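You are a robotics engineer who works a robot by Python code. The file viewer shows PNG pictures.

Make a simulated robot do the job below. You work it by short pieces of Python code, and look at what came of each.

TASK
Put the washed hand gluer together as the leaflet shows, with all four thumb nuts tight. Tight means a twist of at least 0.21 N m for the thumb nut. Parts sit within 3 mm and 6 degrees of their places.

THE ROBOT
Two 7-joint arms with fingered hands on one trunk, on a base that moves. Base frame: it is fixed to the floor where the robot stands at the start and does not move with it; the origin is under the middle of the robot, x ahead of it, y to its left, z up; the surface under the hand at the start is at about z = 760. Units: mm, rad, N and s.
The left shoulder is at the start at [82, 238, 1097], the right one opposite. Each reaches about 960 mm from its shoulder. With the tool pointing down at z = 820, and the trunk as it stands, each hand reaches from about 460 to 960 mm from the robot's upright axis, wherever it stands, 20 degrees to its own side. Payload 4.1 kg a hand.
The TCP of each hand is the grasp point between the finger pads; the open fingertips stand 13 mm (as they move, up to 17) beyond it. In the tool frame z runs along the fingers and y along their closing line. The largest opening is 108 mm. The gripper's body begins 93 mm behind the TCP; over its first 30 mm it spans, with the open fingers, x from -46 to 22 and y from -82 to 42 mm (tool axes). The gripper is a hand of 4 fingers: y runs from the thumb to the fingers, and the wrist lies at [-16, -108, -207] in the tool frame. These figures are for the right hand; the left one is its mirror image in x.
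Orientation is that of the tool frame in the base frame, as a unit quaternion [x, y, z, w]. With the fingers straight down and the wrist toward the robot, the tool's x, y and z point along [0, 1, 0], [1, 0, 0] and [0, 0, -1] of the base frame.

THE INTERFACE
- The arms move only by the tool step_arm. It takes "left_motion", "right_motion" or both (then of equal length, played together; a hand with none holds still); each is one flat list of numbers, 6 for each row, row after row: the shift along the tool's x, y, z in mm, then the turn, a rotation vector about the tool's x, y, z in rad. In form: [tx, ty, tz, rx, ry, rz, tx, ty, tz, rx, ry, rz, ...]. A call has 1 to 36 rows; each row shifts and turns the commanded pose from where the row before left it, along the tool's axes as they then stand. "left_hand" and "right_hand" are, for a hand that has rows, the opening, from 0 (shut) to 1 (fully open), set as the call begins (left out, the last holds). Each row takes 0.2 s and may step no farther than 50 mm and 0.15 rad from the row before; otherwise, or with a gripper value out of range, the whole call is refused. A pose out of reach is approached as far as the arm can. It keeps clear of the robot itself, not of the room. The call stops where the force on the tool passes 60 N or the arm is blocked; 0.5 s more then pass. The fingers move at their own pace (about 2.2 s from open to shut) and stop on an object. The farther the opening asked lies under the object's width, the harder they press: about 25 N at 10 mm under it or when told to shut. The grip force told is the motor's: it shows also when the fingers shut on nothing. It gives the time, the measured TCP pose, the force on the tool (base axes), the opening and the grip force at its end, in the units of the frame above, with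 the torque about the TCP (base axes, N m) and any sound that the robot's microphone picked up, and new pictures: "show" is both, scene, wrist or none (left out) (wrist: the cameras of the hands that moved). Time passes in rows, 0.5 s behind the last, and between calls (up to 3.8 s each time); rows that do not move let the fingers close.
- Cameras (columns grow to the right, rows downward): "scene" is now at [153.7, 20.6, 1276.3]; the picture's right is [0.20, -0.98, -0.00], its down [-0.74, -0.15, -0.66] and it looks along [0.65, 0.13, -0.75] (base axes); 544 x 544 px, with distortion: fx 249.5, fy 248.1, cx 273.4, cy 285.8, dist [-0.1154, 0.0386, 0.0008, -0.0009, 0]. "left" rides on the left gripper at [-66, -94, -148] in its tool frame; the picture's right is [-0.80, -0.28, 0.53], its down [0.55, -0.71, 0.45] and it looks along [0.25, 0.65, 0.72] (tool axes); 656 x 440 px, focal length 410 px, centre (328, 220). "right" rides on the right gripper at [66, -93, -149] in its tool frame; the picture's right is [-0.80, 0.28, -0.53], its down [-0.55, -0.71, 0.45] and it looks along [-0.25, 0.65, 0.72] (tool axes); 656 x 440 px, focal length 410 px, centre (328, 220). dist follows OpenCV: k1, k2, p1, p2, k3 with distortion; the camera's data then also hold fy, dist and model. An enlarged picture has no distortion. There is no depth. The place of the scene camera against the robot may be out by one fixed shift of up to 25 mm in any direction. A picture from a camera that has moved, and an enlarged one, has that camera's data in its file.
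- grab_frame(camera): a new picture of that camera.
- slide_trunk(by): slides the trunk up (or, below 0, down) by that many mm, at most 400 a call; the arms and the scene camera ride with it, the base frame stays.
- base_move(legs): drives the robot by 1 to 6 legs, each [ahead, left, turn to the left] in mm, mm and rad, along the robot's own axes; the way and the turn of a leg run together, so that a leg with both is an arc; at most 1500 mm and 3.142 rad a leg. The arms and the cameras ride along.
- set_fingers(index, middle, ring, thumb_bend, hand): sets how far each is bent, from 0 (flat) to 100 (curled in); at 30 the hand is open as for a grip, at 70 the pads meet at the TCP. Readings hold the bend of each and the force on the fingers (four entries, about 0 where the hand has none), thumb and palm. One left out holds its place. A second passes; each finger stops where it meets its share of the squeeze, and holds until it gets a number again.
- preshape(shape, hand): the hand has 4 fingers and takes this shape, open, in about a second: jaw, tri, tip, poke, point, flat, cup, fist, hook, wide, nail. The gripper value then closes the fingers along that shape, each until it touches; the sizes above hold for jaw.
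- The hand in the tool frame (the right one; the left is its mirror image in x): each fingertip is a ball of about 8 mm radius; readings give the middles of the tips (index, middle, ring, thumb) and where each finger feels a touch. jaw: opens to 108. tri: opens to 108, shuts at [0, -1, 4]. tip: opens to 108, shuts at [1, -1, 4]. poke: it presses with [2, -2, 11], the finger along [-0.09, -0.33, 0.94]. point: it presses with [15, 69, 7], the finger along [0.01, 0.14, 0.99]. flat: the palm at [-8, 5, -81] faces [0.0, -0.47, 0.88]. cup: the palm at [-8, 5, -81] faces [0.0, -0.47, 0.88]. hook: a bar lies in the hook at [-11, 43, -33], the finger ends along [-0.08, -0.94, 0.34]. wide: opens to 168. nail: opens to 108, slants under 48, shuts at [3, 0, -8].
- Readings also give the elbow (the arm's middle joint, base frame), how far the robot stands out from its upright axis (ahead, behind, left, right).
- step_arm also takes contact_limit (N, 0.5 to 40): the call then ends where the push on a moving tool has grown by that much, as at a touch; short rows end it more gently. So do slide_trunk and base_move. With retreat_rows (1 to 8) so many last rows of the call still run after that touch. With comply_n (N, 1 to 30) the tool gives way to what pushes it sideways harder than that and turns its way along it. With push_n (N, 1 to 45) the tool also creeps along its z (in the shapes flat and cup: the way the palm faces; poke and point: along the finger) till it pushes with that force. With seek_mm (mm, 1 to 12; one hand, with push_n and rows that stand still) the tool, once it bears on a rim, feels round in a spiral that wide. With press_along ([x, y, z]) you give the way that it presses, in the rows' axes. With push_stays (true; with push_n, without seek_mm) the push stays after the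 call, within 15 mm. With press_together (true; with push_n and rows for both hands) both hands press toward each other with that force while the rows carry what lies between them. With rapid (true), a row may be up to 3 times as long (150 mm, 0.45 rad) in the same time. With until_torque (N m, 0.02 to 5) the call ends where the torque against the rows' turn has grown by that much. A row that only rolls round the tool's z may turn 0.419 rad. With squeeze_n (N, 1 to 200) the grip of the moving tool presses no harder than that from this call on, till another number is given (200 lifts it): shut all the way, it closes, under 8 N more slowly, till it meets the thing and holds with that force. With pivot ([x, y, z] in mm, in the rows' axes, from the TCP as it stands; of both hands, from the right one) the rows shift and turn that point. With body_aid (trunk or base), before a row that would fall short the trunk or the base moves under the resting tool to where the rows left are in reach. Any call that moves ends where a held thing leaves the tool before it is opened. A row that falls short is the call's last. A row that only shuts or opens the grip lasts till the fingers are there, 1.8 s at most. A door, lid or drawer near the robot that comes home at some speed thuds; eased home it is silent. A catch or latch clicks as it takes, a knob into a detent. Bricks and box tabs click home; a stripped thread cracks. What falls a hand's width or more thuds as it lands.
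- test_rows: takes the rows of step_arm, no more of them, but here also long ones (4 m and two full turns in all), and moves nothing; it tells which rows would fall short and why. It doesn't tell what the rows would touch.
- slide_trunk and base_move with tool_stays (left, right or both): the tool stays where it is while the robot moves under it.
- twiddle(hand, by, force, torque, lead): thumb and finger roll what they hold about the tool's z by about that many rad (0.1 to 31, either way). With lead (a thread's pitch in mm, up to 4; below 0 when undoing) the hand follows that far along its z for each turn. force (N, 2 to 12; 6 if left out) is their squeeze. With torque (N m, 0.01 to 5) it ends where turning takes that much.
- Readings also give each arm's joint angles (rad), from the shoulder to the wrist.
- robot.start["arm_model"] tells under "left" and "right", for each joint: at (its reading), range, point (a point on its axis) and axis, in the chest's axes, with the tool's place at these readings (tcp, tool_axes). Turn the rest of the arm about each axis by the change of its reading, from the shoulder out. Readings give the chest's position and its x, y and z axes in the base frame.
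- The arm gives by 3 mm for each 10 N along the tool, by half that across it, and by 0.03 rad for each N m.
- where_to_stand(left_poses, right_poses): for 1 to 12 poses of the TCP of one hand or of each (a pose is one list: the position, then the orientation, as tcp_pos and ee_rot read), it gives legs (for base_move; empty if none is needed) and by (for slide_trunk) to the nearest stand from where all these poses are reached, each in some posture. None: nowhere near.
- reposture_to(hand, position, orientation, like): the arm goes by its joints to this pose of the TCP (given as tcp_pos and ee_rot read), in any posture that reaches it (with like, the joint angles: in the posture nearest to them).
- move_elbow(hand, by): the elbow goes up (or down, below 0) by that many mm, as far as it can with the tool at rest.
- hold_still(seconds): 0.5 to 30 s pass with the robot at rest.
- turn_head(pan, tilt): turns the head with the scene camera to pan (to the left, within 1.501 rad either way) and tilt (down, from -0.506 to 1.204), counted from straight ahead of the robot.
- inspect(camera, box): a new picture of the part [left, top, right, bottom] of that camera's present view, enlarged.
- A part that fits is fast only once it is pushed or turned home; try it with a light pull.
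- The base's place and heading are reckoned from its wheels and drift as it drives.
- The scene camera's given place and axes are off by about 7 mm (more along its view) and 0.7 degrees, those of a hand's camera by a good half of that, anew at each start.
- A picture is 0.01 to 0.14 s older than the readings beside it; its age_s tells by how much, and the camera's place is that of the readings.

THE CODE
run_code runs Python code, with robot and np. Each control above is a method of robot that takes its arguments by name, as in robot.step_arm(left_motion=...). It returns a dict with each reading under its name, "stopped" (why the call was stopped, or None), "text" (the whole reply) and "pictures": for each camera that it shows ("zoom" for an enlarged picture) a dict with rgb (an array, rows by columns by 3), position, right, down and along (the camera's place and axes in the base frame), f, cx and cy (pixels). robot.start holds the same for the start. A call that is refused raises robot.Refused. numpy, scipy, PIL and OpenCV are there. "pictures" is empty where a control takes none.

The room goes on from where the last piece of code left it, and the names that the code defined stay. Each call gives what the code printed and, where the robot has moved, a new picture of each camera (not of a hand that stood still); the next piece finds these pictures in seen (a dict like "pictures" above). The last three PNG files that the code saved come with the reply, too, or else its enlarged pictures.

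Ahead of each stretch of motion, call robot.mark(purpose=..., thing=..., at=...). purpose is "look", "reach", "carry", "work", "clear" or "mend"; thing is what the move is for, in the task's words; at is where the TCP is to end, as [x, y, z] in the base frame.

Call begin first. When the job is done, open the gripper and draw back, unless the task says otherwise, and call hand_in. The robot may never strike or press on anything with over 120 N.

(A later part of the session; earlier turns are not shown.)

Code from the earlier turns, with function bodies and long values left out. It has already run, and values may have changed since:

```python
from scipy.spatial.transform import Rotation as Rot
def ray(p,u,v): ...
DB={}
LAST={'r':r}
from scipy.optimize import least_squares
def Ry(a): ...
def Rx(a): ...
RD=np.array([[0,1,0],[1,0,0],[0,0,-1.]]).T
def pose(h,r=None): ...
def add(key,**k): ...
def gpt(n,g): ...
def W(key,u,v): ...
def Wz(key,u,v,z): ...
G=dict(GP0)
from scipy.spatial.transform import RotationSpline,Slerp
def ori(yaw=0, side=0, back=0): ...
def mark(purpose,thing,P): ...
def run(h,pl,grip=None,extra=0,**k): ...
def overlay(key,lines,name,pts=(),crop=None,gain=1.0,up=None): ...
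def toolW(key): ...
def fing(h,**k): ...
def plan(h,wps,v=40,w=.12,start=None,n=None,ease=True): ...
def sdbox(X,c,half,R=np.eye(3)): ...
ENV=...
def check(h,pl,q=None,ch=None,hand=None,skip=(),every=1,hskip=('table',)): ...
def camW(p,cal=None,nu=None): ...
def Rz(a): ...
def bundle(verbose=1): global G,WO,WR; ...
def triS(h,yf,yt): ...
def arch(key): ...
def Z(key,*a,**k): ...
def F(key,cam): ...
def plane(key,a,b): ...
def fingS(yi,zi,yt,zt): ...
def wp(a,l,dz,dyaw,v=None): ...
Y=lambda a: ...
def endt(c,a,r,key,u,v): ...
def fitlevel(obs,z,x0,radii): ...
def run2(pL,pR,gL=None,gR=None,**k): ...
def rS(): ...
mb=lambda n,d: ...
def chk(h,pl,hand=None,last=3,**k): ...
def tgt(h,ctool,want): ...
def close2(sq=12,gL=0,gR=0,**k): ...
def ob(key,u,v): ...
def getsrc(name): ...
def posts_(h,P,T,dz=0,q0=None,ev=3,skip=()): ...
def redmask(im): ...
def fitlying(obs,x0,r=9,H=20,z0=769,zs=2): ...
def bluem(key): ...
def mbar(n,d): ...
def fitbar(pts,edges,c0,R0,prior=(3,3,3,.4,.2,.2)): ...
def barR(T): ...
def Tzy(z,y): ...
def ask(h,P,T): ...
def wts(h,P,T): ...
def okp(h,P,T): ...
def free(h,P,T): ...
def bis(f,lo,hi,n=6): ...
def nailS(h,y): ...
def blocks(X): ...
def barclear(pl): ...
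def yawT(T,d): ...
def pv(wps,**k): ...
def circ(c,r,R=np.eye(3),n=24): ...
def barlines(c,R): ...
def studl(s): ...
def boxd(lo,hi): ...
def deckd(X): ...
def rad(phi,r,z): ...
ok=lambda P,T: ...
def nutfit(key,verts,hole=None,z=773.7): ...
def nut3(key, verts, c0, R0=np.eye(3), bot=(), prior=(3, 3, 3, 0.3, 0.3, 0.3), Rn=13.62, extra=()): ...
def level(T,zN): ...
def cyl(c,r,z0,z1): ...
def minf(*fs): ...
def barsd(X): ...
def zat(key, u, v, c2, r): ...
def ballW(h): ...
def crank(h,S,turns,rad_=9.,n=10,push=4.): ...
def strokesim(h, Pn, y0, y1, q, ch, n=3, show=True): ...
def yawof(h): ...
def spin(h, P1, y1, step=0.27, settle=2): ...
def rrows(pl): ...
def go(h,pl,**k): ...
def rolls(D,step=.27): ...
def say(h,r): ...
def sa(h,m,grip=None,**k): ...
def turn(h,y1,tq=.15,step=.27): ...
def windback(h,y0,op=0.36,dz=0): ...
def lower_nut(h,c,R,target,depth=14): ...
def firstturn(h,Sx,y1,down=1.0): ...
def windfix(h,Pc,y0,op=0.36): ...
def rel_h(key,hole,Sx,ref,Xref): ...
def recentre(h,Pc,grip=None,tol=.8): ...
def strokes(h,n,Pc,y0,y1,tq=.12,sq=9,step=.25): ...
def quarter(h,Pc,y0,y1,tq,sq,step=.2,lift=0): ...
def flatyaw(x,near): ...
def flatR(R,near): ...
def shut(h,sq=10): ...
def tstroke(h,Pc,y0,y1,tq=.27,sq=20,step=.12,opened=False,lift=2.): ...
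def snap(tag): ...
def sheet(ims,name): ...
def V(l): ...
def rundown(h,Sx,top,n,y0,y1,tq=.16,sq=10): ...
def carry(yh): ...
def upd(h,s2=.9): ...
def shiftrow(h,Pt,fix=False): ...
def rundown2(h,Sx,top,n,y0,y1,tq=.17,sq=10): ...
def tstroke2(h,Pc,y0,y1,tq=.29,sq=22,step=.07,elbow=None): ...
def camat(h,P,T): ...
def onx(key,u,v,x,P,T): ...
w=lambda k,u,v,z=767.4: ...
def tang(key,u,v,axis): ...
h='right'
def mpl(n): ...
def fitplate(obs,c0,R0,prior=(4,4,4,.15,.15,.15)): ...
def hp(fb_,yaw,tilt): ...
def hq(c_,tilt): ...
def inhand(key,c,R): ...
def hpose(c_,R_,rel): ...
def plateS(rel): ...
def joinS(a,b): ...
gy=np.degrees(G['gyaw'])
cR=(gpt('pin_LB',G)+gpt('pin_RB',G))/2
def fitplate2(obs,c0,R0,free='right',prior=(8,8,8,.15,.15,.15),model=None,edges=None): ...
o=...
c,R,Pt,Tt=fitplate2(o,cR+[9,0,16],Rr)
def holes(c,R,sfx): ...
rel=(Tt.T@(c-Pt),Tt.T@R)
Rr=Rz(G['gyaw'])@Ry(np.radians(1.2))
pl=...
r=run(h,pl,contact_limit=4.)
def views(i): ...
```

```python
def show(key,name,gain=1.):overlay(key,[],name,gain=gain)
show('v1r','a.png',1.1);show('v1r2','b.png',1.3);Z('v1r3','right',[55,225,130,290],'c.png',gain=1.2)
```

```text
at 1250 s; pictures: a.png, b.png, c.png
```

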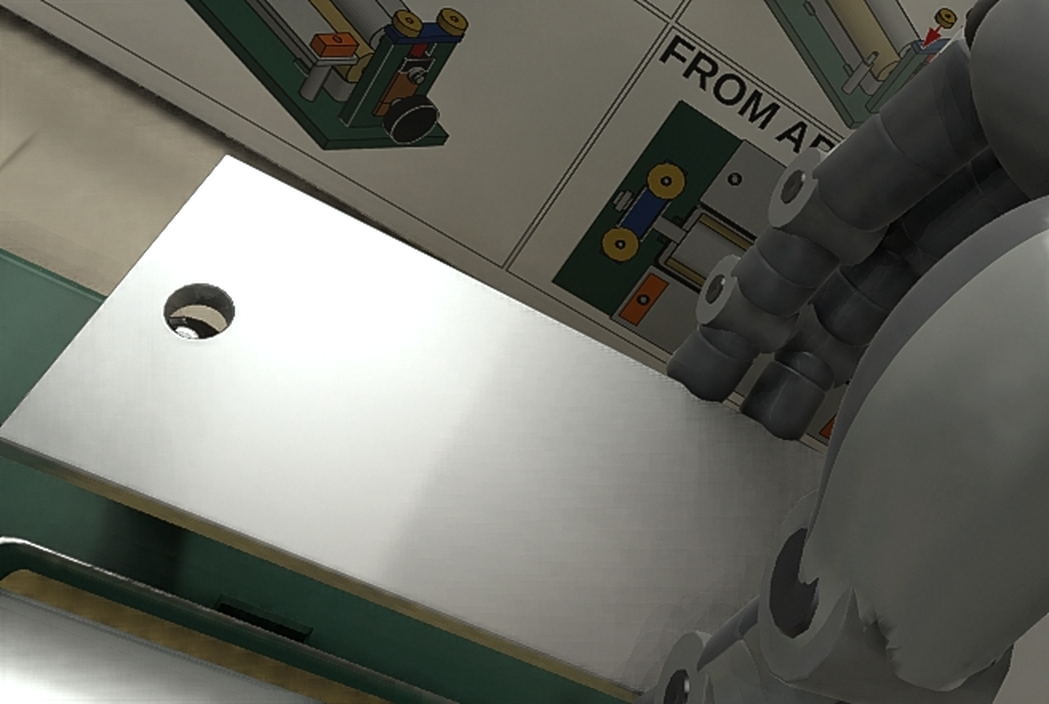

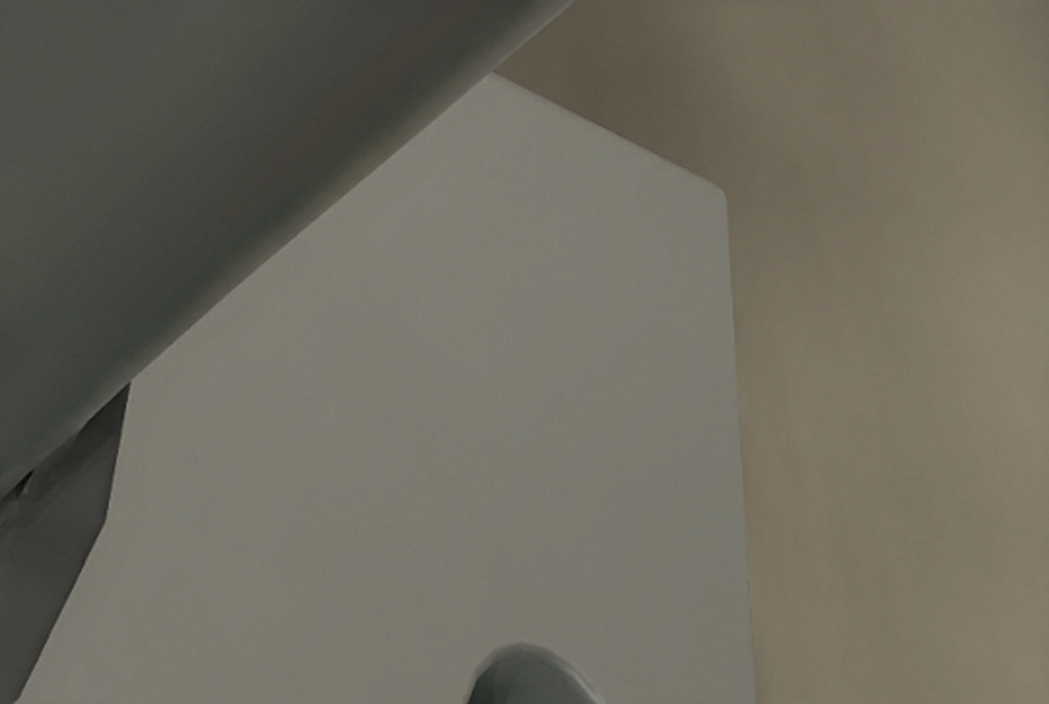

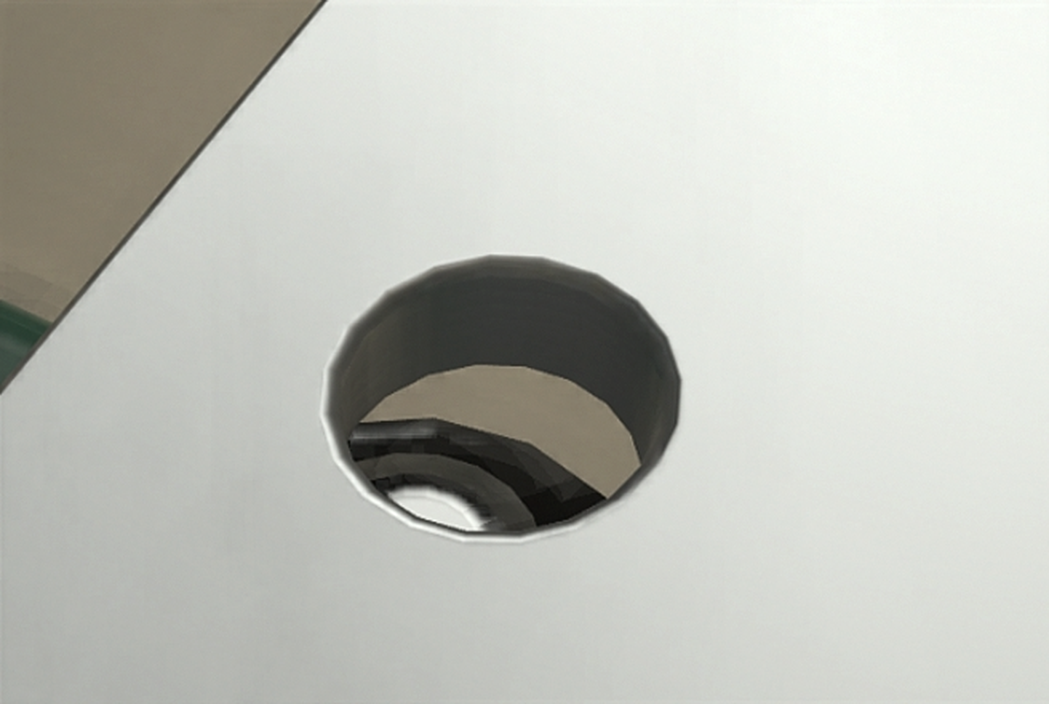

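```python
add('v1s',pin_LF=(526,926),psh_LF=(540,974),stud_LB=(281,242),stud_LF=(235,578));add('v1s2',pin_RF=(595,928),psh_RF=(584,976),stud_RB=(842,243))
add('v1l2',pin_RF=(427,17),pin_LF=(843,568),psh_RF=(458,90))
bundle(0)
o=[('v1s','hL',588,293),('v1s','nL',510,429),('v1s','nL_b',515,451),('v1s','near',932,425),('v1s','far',890,162),('v1s','left',535,168),('v1s2','fR',605,152),('v1s2','hR',549,282),('v1s2','far',385,154),
('v1l','fL',388,622),('v1l','fL_b',404,640),('v1l','left',548,556),('v1l','far',310,90),('v1l','near',546,215),('v1l','near',571,300),
('v1r3','hL',501,398),('v1r','fL',226,154),('v1r','far',660,373),('v1r','near',2,437),('v1r','near',630,691),('v1r2','fR',726,189),('v1r2','right',756,700)]
c,R,Pt,Tt=fitplate2(o,cR+[2,0,10],Rr)
holes(c,R,'B');rel=(Tt.T@(c-Pt),Tt.T@R)
print([(R.T@(Pt+Tt@np.array(t)-c)).round(1).tolist() for t in LAST['r'][h+'_fingertips']],np.degrees(Rot.from_matrix(R.T@Tt@RD.T).as_rotvec()).round(1))
# pin as the hand camera sees it
p,d=ray(*W('v1r3',425,535));k='v1r3';P0,T0=toolW(k);D=Tt@T0.T;p=Pt+D@(p-P0);d=D@d;X=p+d*(840.3-p[2])/d[2];print(X-gpt('pin_LB',G))
```

```text
centre [ 49.21   5.98 850.85] rot(a,l,z) [-1.27  2.22 -0.64] sd [0.17 0.1  0.32] [0.17 0.3  0.1 ] 
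  nuis [ 0.7 -0.9  0.3] [ 0.38 -0.18  0.19] res [ 0.3  0.3  0.3  0.1  0.3  0.2  0.   0.2 -0.1  0.2  0.3 -0.2  0.4 -0.4 -0.7  0.2  0.1  0.2 -0.4  0.1  0.2  0.1]
  hole L [ 2.78 -1.11  1.13]
  hole R [ 2.63 -1.17  5.42]
[[33.0, 10.5, -2.2], [32.7, -8.4, -3.2], [17.0, -26.7, 59.9], [-33.7, -0.7, -2.3]] [ 3.  -1.  -3.5]
[ 0.81 -0.26  0.01]
at 1250 s; pictures: none, as the robot has not moved
```

```python
Rr=Rz(G['gyaw'])@Rx(np.radians(.3))@Ry(np.radians(1.2))
pl=[(Pt,Tt)]+[hpose(cR+[d,0,7.3+z],Rr,rel) for d,z in((2.2,2.2),(1.7,.9),(1.2,-.3),(.7,-1.6),(.5,-3.2),(.4,-4.8),(.4,-6.2))]
mark('carry','grey plate',pl[-1][0])
r=run(h,pl,contact_limit=4.5);print(r['right_fingertips'])
views(2)
```

```text
right t 1251.3 P [ 73.19  10.65 842.8 ] F [-0.06  0.36 -1.6 ] M [ 0.07 -0.06 -0.02] w 53.2 grip 11.0 ff [4.1, 7.0, 0.1, 0.0, 10.8, 0.0]
   q [0.695, 0.386, -1.363, 1.744, 0.091, -1.433, 1.641] elbow [-147.49 -329.55 1066.4 ] chest z 1340.4
   right_touch [[7.0, 1.2, 3.7], [-12.6, 1.7, 4.3], None, [-6.9, -54.4, 0.0]]
   err [-0.08  1.29  0.81] rot deg [-0.18 -0.08 -0.23]
    ["right joints allow a turn about the tool's z of: [1.047, -6.283]"]
[[8.0, 5.8, 3.9], [-10.9, 6.7, 3.9], [-26.7, -6.8, -60.3], [-7.2, -60.0, 2.2]]
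at 1251 s; pictures: scene, right, a.png, b.png, c.png
```

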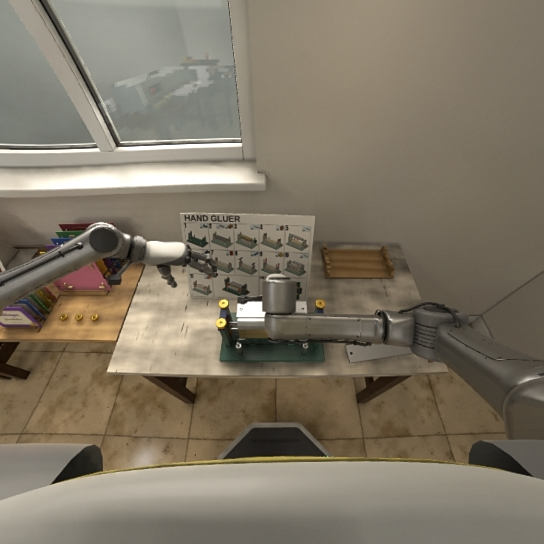

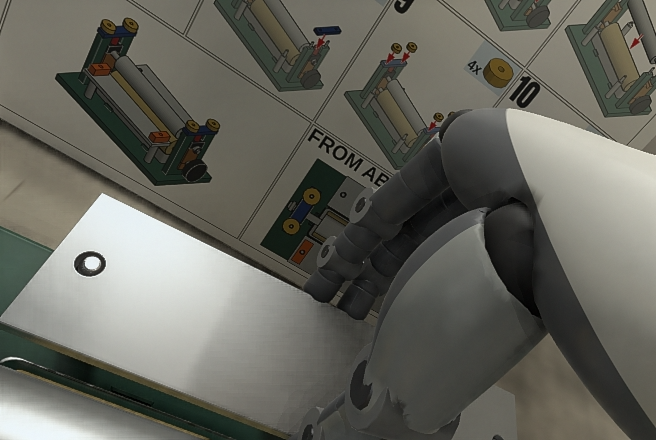

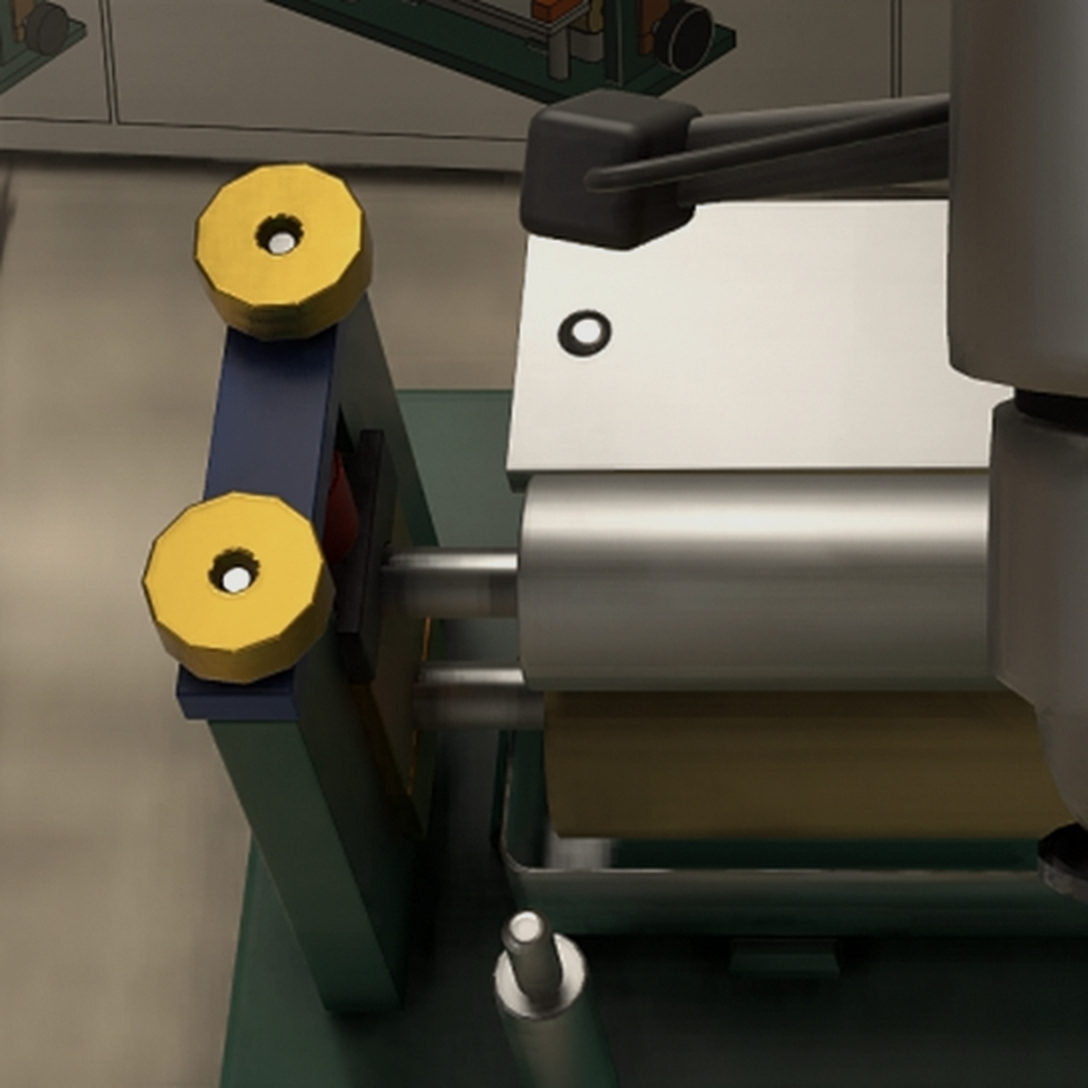

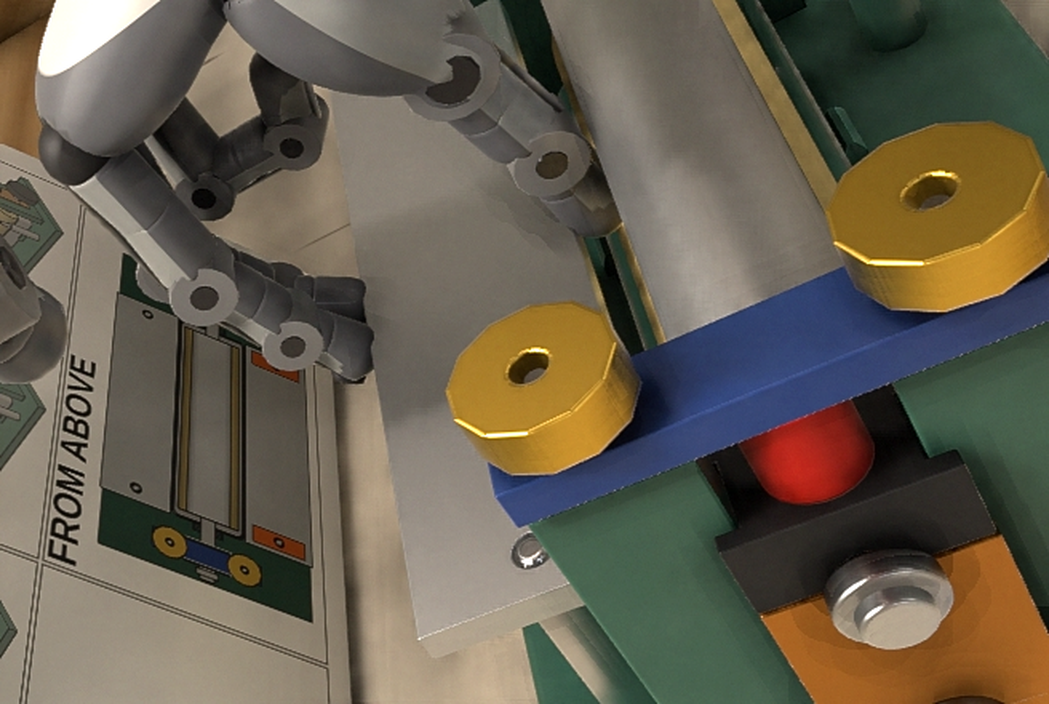

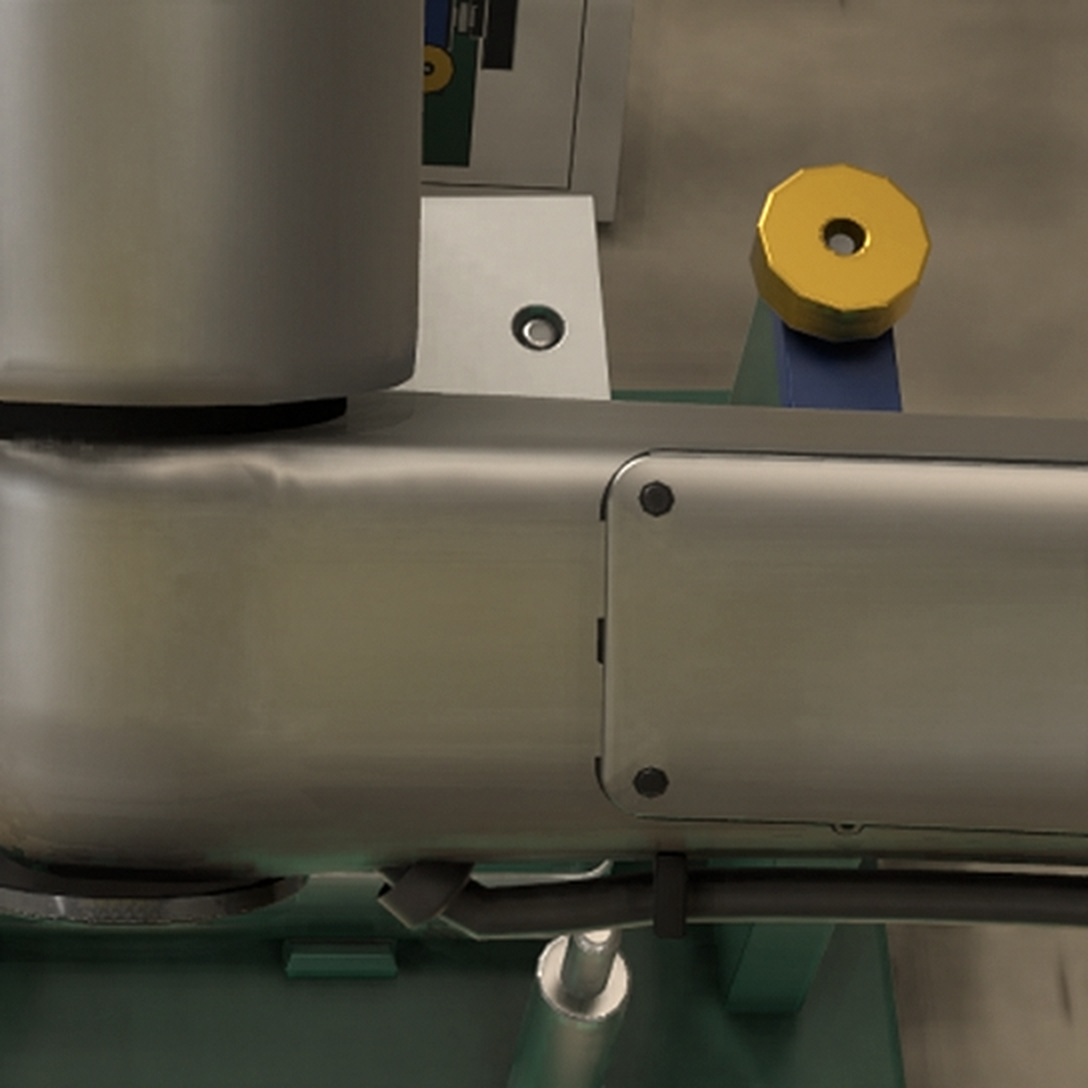

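```python
P,T=pose(h);mark('clear','grey plate',P+[14,0,60])
r=fing(h,index=58,middle=58,thumb_bend=29.5)
Z('v3l','left',[395,120,515,300],'b.png',gain=1.8)
```

```text
right t 1252.5 P [ 71.41  10.36 843.6 ] F [-1.51 -0.19  0.5 ] M [0.01 0.04 0.01] w 70.0 grip 0.9 ff [0.0, 0.1, 0.1, 0.0, 1.9, 0.1]
   q [0.695, 0.384, -1.361, 1.742, 0.093, -1.433, 1.641] elbow [-146.53 -330.1  1068.9 ] chest z 1339.0
   right_touch [None, None, None, [-7.5, -53.2, 2.2]]
   bend [59.0, 57.0, 95.0, 34.0] tips [[7.0, 24.3, 2.8], [-13.1, 25.1, 3.8], [-26.7, -6.8, -60.3], [-7.2, -60.0, 2.2]]
at 1253 s; pictures: scene, right, b.png
```

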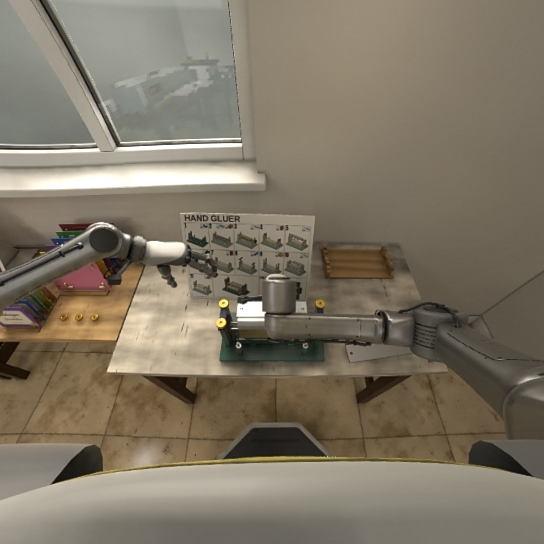

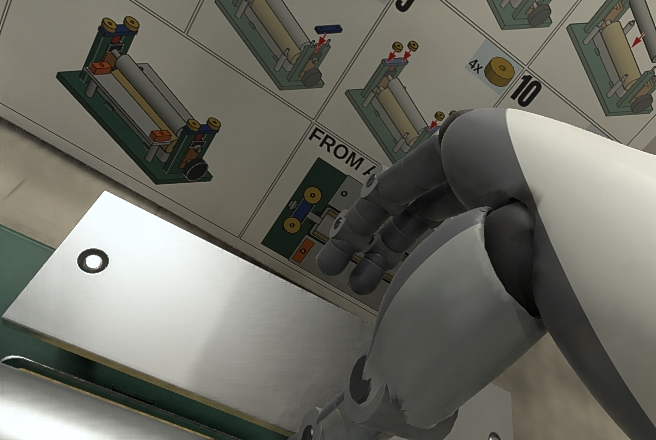

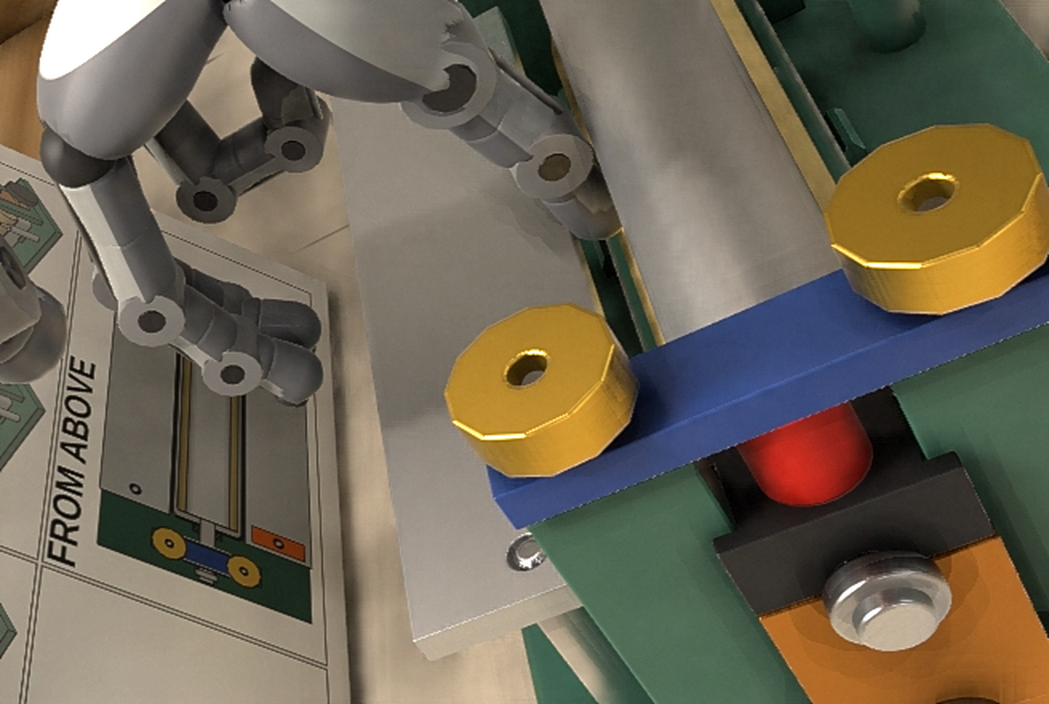

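```python
print('table edge',Wz('pg13',100,864,760).round(1),Wz('pg13',500,866,760).round(1),Wz('pg13',880,868,760).round(1))
ENV['plateB']=lambda X:sdbox(X,np.array([46.2,7,836.3]),np.array([28,108,3.7])) if False else boxd(X,[18,-101,832.5],[74.5,115,840])
try:print(ENV['plateB'](np.array([[0,0,900.]])))
except Exception as e:print('err',e,getsrc('boxd'),getsrc('sdbox'))
```

```text
table edge [-139.  -206.1  760. ] [-140.5 -312.3  760. ] [-141.9 -413.1  760. ]
err boxd() takes 2 positional arguments but 3 were given def boxd(lo,hi):
    lo=np.array(lo,float);hi=np.array(hi,float)
    def f(X):
        d=np.maximum(lo-X,X-hi);return np.linalg.norm(np.maximum(d,0),axis=1)+np.minimum(d.max(1),0)
    return f def sdbox(X,c,half,R=np.eye(3)):
    d=np.abs((X-c)@R)-half;return np.linalg.norm(np.maximum(d,0),axis=1)+np.minimum(d.max(1),0)
at 1253 s; pictures: none, as the robot has not moved
```

```python
ENV['plateB']=boxd([18,-101,832.5],[74.5,115,840])
Pt,Tt=pose(h);Pt=np.array([73.2,9.8,842.6])
cp=np.array([-64.3,-335.6,767.4]);yp2=6.1
Tg=ori(180+yp2-5.4,0,2.5);mid=np.array([-4.2,-22,2.9]);Pg=cp+[0,0,1.2]-Tg@mid;print(Pg)
ex=[(Pt+[-.7,0,1.5],Tt),(Pt+[-.7,0,4],Tt),(Pt+[1,0,7.5],Tt),(Pt+[3.8,0,11.5],Tt),(Pt+[7,0,18],Tt),(Pt+[10,0,30],Tt)]
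rest=plan(h,[(Pt+[6,-8,85],ori(0),35),([55,-70,958],ori(14),45),([15,-190,962],ori(55),45),([-50,-300,915],ori(120),45),(Pg+[0,0,62],ori(172,0,2),35),(Pg+[0,0,28],Tg,20)],w=.145,start=ex[-1],ease=False)
pl=[(Pt,Tt)]+ex+rest[1:]
Q=check(h,pl,hand=triS(h,25,-52),every=3)
cF=(gpt('pin_LF',G)+gpt('pin_RF',G))/2
Tp=ori(180+gy-5.4+1.5,0,0);Pp=cF-Tp@np.array([-4,-27,0]);Pp[2]=842
pl2=plan(h,[(Pg+[-59,0,0],Tg),(Pg+[-59,0,40],Tg),([-150,-260,880],Tp),([-135,-60,890],Tp),(Pp+[-15,0,40],Tp),(Pp,Tp)],start=pl[-1])
Q2=check(h,pl2,q=Q[-1],hand=triS(h,8,-52),every=3)
```

```text
[ -86.1  -340.07  772.46]
0 [ 73.  10. 843.] [ 0.69  0.38 -1.36  1.74  0.09 -1.43  1.64] lim6 0.57 el [-146. -329. 1067.] (73, 'fore', 'nuts') (-9, 'thumb', 'plateB') 
3 [ 74.  10. 850.] [ 0.7   0.39 -1.35  1.76  0.11 -1.45  1.63] lim6 0.56 el [-144. -330. 1070.] (78, 'fore', 'nuts') (-2, 'thumb', 'plateB') 
6 [ 83.  10. 873.] [ 0.73  0.4  -1.32  1.79  0.14 -1.48  1.61] lim6 0.53 el [-134. -331. 1079.] (93, 'fore', 'nuts') (17, 'thumb', 'silver') 
9 [ 64. -43. 953.] [ 0.79  0.62 -1.28  2.11  0.28 -1.5   1.4 ] lim4 0.40 el [-124. -404. 1128.] (166, 'fore', 'nuts') (58, 'thumb', 'nuts') 
12 [  35. -132.  961.] [ 0.75  0.99 -1.29  2.27  0.41 -1.05  1.04] lim4 0.24 el [-176. -518. 1197.] (186, 'wrist', 'nuts') (36, 'index', 'nuts') 
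15 [  13. -195.  962.] [ 0.86  1.25 -1.42  2.28  0.74 -0.61  0.5 ] lim4 0.23 el [-205. -568. 1283.] (232, 'wrist', 'nuts') (38, 'index', 'nuts') 
18 [ -12. -243.  951.] [ 1.18  1.35 -1.75  2.23  1.52 -0.4  -0.46] lim4 0.29 el [-192. -567. 1363.] (272, 'wrist', 'nuts') (74, 'middle', 'nuts') 
21 [ -37. -282.  930.] [ 1.13  1.33 -1.64  2.08  2.04 -0.69 -1.29] lim4 0.43 el [-191. -566. 1352.] (280, 'wrist', 'nuts') (91, 'middle', 'knob') 
24 [ -59. -310.  905.] [ 1.1   1.27 -1.62  1.98  2.08 -0.96 -1.7 ] lim4 0.53 el [-178. -557. 1332.] (262, 'wrist', 'nuts') (98, 'middle', 'knob') 
27 [ -79. -333.  872.] [ 1.08  1.18 -1.67  1.92  1.99 -1.15 -2.  ] lim4 0.59 el [-159. -542. 1308.] (223, 'wrist', 'nuts') (118, 'curled', 'knob') 
30 [ -86. -340.  820.] [ 1.05  1.04 -1.74  1.84  1.83 -1.25 -2.23] lim4 0.68 el [-133. -511. 1269.] (158, 'wrist', 'nuts') (113, 'curled', 'knob') 
31 [ -86. -340.  800.] [ 1.03  0.99 -1.76  1.79  1.79 -1.27 -2.29] lim7 0.72 el [-126. -500. 1255.] (138, 'wrist', 'nuts') (111, 'curled', 'knob') 
0 [ -86. -340.  800.] [ 1.03  0.99 -1.76  1.79  1.79 -1.27 -2.29] lim7 0.72 el [-126. -500. 1255.] (138, 'wrist', 'nuts') (111, 'curled', 'knob') 
3 [-145. -340.  798.] [ 0.99  1.06 -1.81  1.97  1.68 -1.19 -2.18] lim4 0.55 el [-148. -521. 1257.] (143, 'wrist', 'nuts') (124, 'palm', 'knob') 
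6 [-150. -266.  879.] [ 1.1   1.08 -1.75  2.22  1.72 -1.18 -1.87] lim4 0.29 el [-133. -517. 1294.] (158, 'wrist', 'nuts') (85, 'thumb', 'knob') 
9 [-145. -148.  888.] [ 1.15  0.82 -1.69  2.19  1.74 -1.17 -1.62] lim4 0.32 el [ -75. -438. 1263.] (129, 'wrist', 'nuts') (18, 'thumb', 'bars') 
12 [-129.  -29.  889.] [ 1.2   0.53 -1.62  2.    1.8  -1.19 -1.51] lim4 0.51 el [ -37. -335. 1237.] (154, 'wrist', 'nuts') (42, 'thumb', 'silver') 
15 [-99.   6. 842.] [ 1.16  0.39 -1.63  1.75  1.81 -1.21 -1.62] lim4 0.76 el [ -40. -289. 1206.] (127, 'wrist', 'nuts') (-4, 'thumb', 'silver')
at 1253 s; pictures: none, as the robot has not moved
```

```python
mark('clear','grey plate',ex[-1][0])
r=run(h,[(Pt,Tt)]+ex,contact_limit=6.)
Z('v4l','left',[395,120,515,300],'b.png',gain=1.8)
```

```text
right t 1254.5 P [ 82.93   9.87 873.2 ] F [0.22 0.01 0.9 ] M [0.04 0.01 0.  ] w 73.9 grip 0.0 ff [0.0, 0.1, 0.1, 0.0, 0.0, 0.0]
   q [0.726, 0.393, -1.319, 1.789, 0.136, -1.484, 1.607] elbow [-141.27 -333.02 1079.5 ] chest z 1339.0
   err [-0.27  0.07  0.6 ] rot deg [-0.06  0.1   0.  ]
    ["right joints allow a turn about the tool's z of: [0.873, -6.283]"]
at 1254 s; pictures: scene, right, b.png
```

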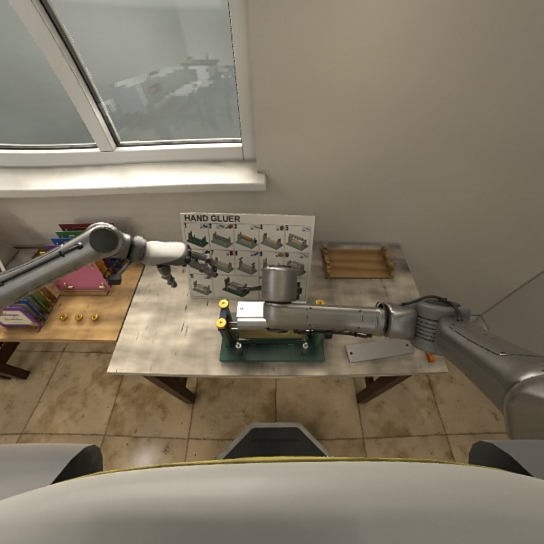

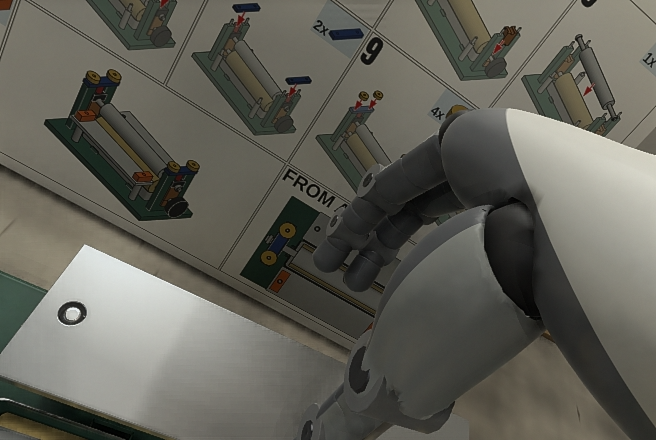

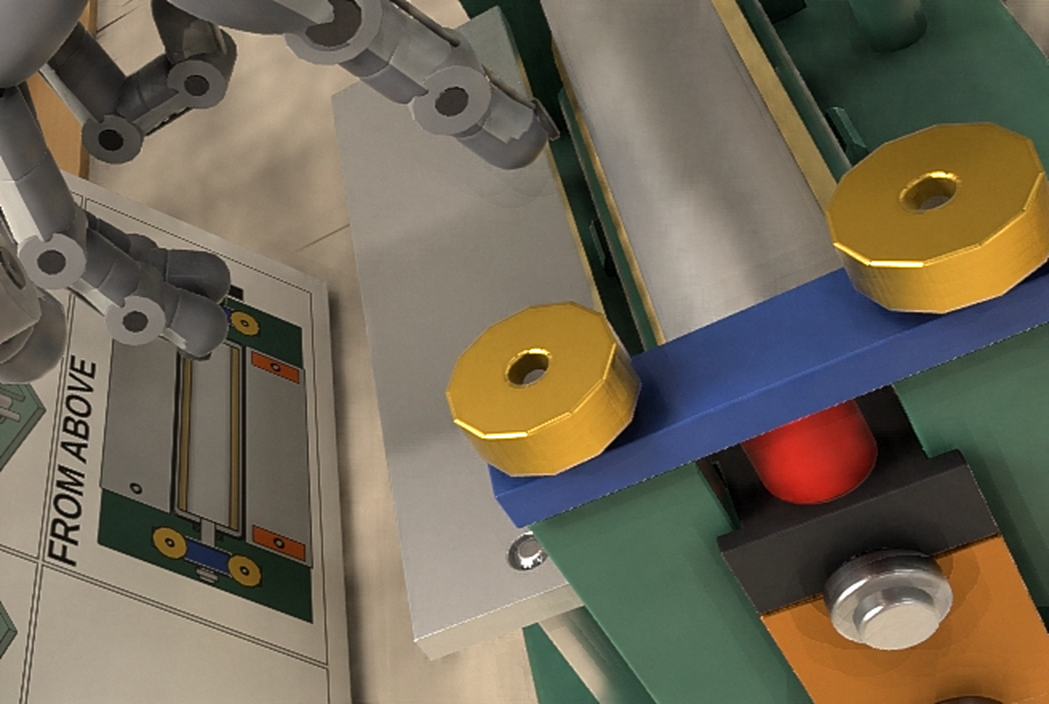

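```python
Z('pf1','scene',[340,320,440,380],'a.png',gain=1.1)
```

```text
at 1254 s; pictures: a.png
```

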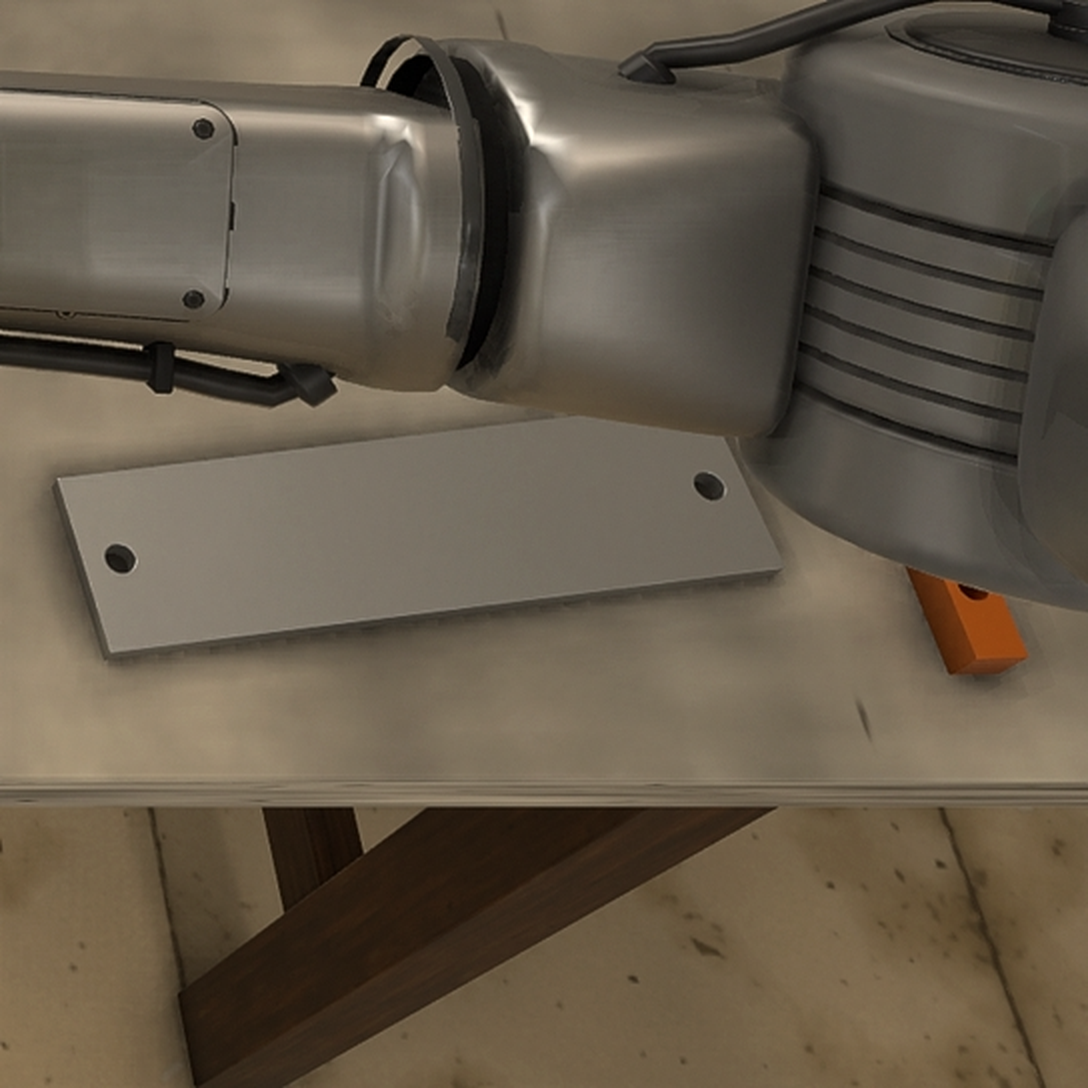

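```python
o=[('pf1','hL',120,558),('pf1','hR',709,486),('pf1','fL',56,477),('pf1','nL',109,653),('pf1','nR',781,569)]
cp,Rp=fitplate(o,cp,Rz(np.radians(6.1)),prior=(4,4,.2,.002,.002,.05));yp2=np.degrees(np.arctan2(Rp[1,0],Rp[0,0]))
print('edge',Wz('pf1',100,777,760).round(1),Wz('pf1',450,780,760).round(1),Wz('pf1',900,784,760).round(1))
Tg=ori(180+yp2-5.4,0,2.5);mid=np.array([-4.2,-21,2.9]);Pg=cp+[0,0,1.2]-Tg@mid
P,T=pose(h)
pl=plan(h,[(P+[-3,-6,55],ori(0),35),([55,-70,958],ori(14),45),([15,-190,962],ori(55),45),([-50,-300,915],ori(120),45),(Pg+[0,0,62],ori(172,0,2),35),(Pg+[0,0,24],Tg,20)],w=.14)
chk(h,pl,hand=triS(h,25,-52))
mark('reach','grey plate',Pg)
r=run(h,pl);print(r['right_fingertips'])
Z('pf2','right',[0,150,440,440],'a.png',gain=1.3)
```

```text
centre [ -63.85 -335.09  767.33] rot(a,l,z) [ 0.14 -0.08  6.49] sd [0.12 0.13 0.2 ] [0.08 0.11 0.06] res [0.2 0.6 0.1 0.2 0.8]
   holes(bottom) [ -74.7 -239.7  760.3] [ -53.  -430.5  759.8]
edge [-138.6 -223.5  760. ] [-140.4 -327.7  760. ] [-142.7 -461.4  760. ]
right 28 rows; min lim 0.23 min clear [(17, 'thumb', 'silver', '0'), (25, 'thumb', 'silver', '1')] q_end [ 1.01  0.98 -1.75  1.78  1.78 -1.27 -2.3 ]
right t 1260.2 P [ -85.22 -340.36  796.5 ] F [-0.14 -1.03 -0.4 ] M [-0.01 -0.04  0.01] w 74.0 grip 0.0 ff [0.1, 0.0, 0.0, 0.0, 0.1, 0.1]
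   q [1.031, 0.979, -1.78, 1.778, 1.785, -1.25, -2.295] elbow [-125.52 -496.08 1251.  ] chest z 1340.3
   err [-0.6  -0.67  0.15] rot deg [ 0.06 -0.02 -0.25]
    ["right joints allow a turn about the tool's z of: [2.967, -2.094]"]
[[9.0, 25.0, 3.9], [-10.0, 25.4, 3.7], [-26.7, -6.8, -60.3], [-8.3, -62.7, 0.8]]
at 1260 s; pictures: scene, right, a.png
```

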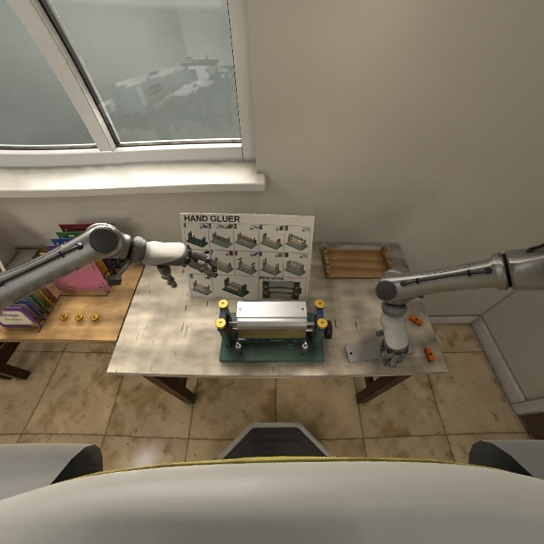

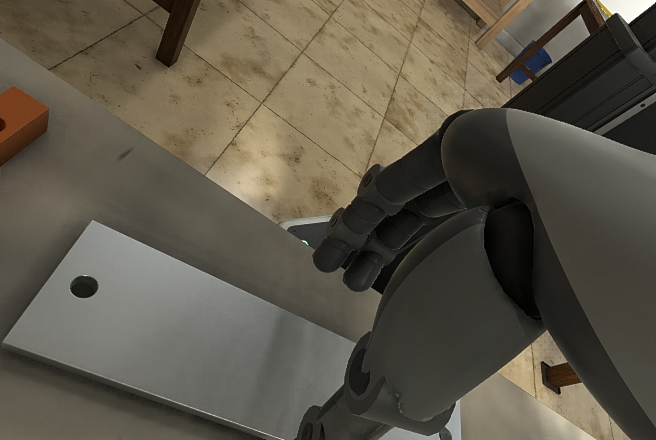

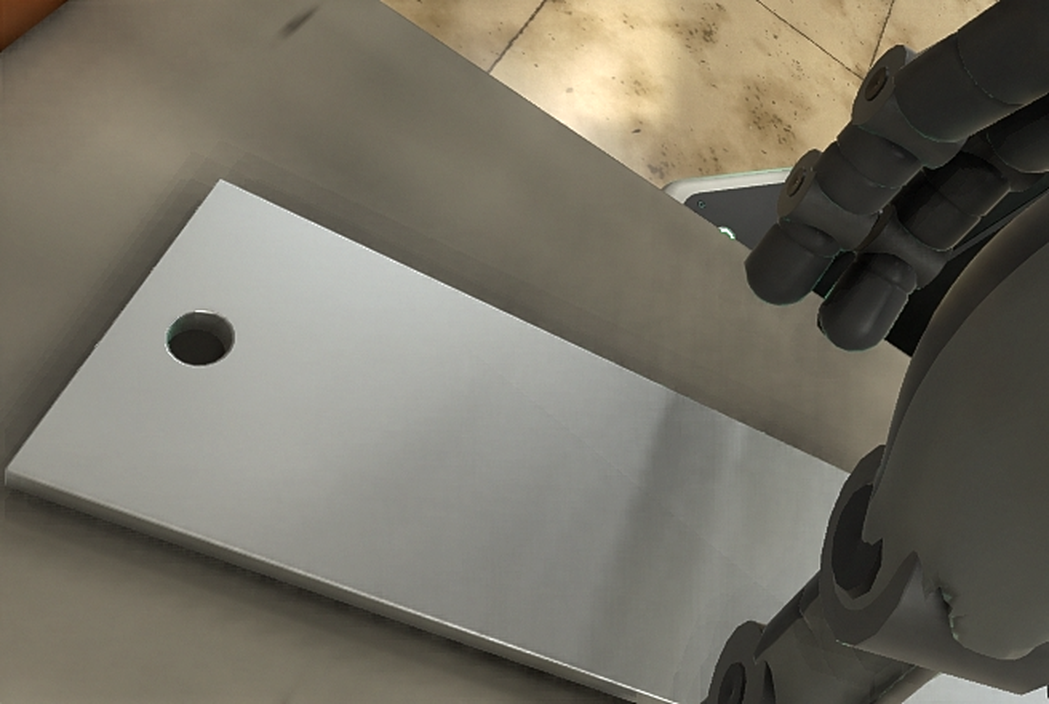

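```python
o=[('pf2','hL',200,338),('pf2','fL',221,179),('pf2','nL',7,468),('pf2','far',850,472),('pf2','near',675,702),('pf2','near_b',635,703)]
c,R=fitplate(o,cp,Rz(np.radians(186.5)),prior=(4,4,1,.005,.005,.05))
Pt,Tt=toolW('pf2');print(Pt,'edge',Wz('pf2',385,2,760).round(1),Wz('pf2',745,248,760).round(1),Wz('pf2',910,357,760).round(1));inhand('pf2',c,R)
```

```text
centre [ -64.31 -334.7   765.76] rot(a,l,z) [   0.25    0.43 -173.2 ] sd [0.22 0.16 0.57] [0.24 0.27 0.12] res [ 0.2  0.2  0.3 -0.  -0.2  0.3]
   holes(bottom) [ -52.9 -430.   758. ] [ -75.7 -239.3  758.9]
[ -85.62 -339.88  796.44] edge [-139.6 -447.6  760. ] [-138.4 -347.   760. ] [-138.8 -293.6  760. ]
  tips in plate [[47.6, 8.8, 28.1], [46.0, -10.1, 28.3], [-41.4, 0.7, 26.8]] hand in plate [ 0.  -2.8 -6. ]
at 1260 s; pictures: none, as the robot has not moved
```

```python
n2=Rz(np.radians(6.6))[:,0]
P0=Pt+[0,0,-25.3]-n2*2.5;P1=P0-n2*60.5
pl=plan(h,[(Pt+[0,0,-19]-n2*.5,Tt,8),(P0,Tt,4),(P1,Tt,8)],start=(Pt,Tt),ease=True)
mark('work','grey plate',P1)
r=run(h,pl,contact_limit=6.);print(r['right_fingertips'])
Z('pf3','right',[0,150,440,440],'a.png',gain=1.3);Z('pf4','right',[450,380,540,440],'b.png',gain=1.3)
Z('pf5','scene',[340,335,440,395],'c.png',gain=1.1)
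```

```text
STOPPED: stopped in row 9 (right hand): the force on the tool changed by as much as was asked; the commanded pose now lies on the row's line, as far along as the tool got
right t 1262.9 P [-101.69 -340.38  772.  ] F [0.25 0.55 2.5 ] M [ 0.01 -0.19  0.02] w 63.6 grip 1.8 ff [0.1, 0.0, 0.1, 0.0, 3.5, 0.1]
   q [0.979, 0.965, -1.787, 1.773, 1.733, -1.213, -2.281] elbow [-129.17 -501.23 1235.6 ] chest z 1340.3
   right_touch [None, None, None, [-6.5, -55.8, 10.7]]
   err [46.51  6.74  0.86] rot deg [-0.06 -0.62  0.02]
    ["right joints allow a turn about the tool's z of: [2.967, -2.094]", "stopped in row 9 (right hand): the force on the tool changed by as much as was asked; the commanded pose now lies on the row's line, as far along as the tool got"]
[[9.2, 22.8, 3.8], [-9.8, 25.7, 4.1], [-26.7, -6.8, -60.3], [-7.4, -55.0, 3.2]]
at 1263 s; pictures: scene, right, a.png, b.png, c.png
```

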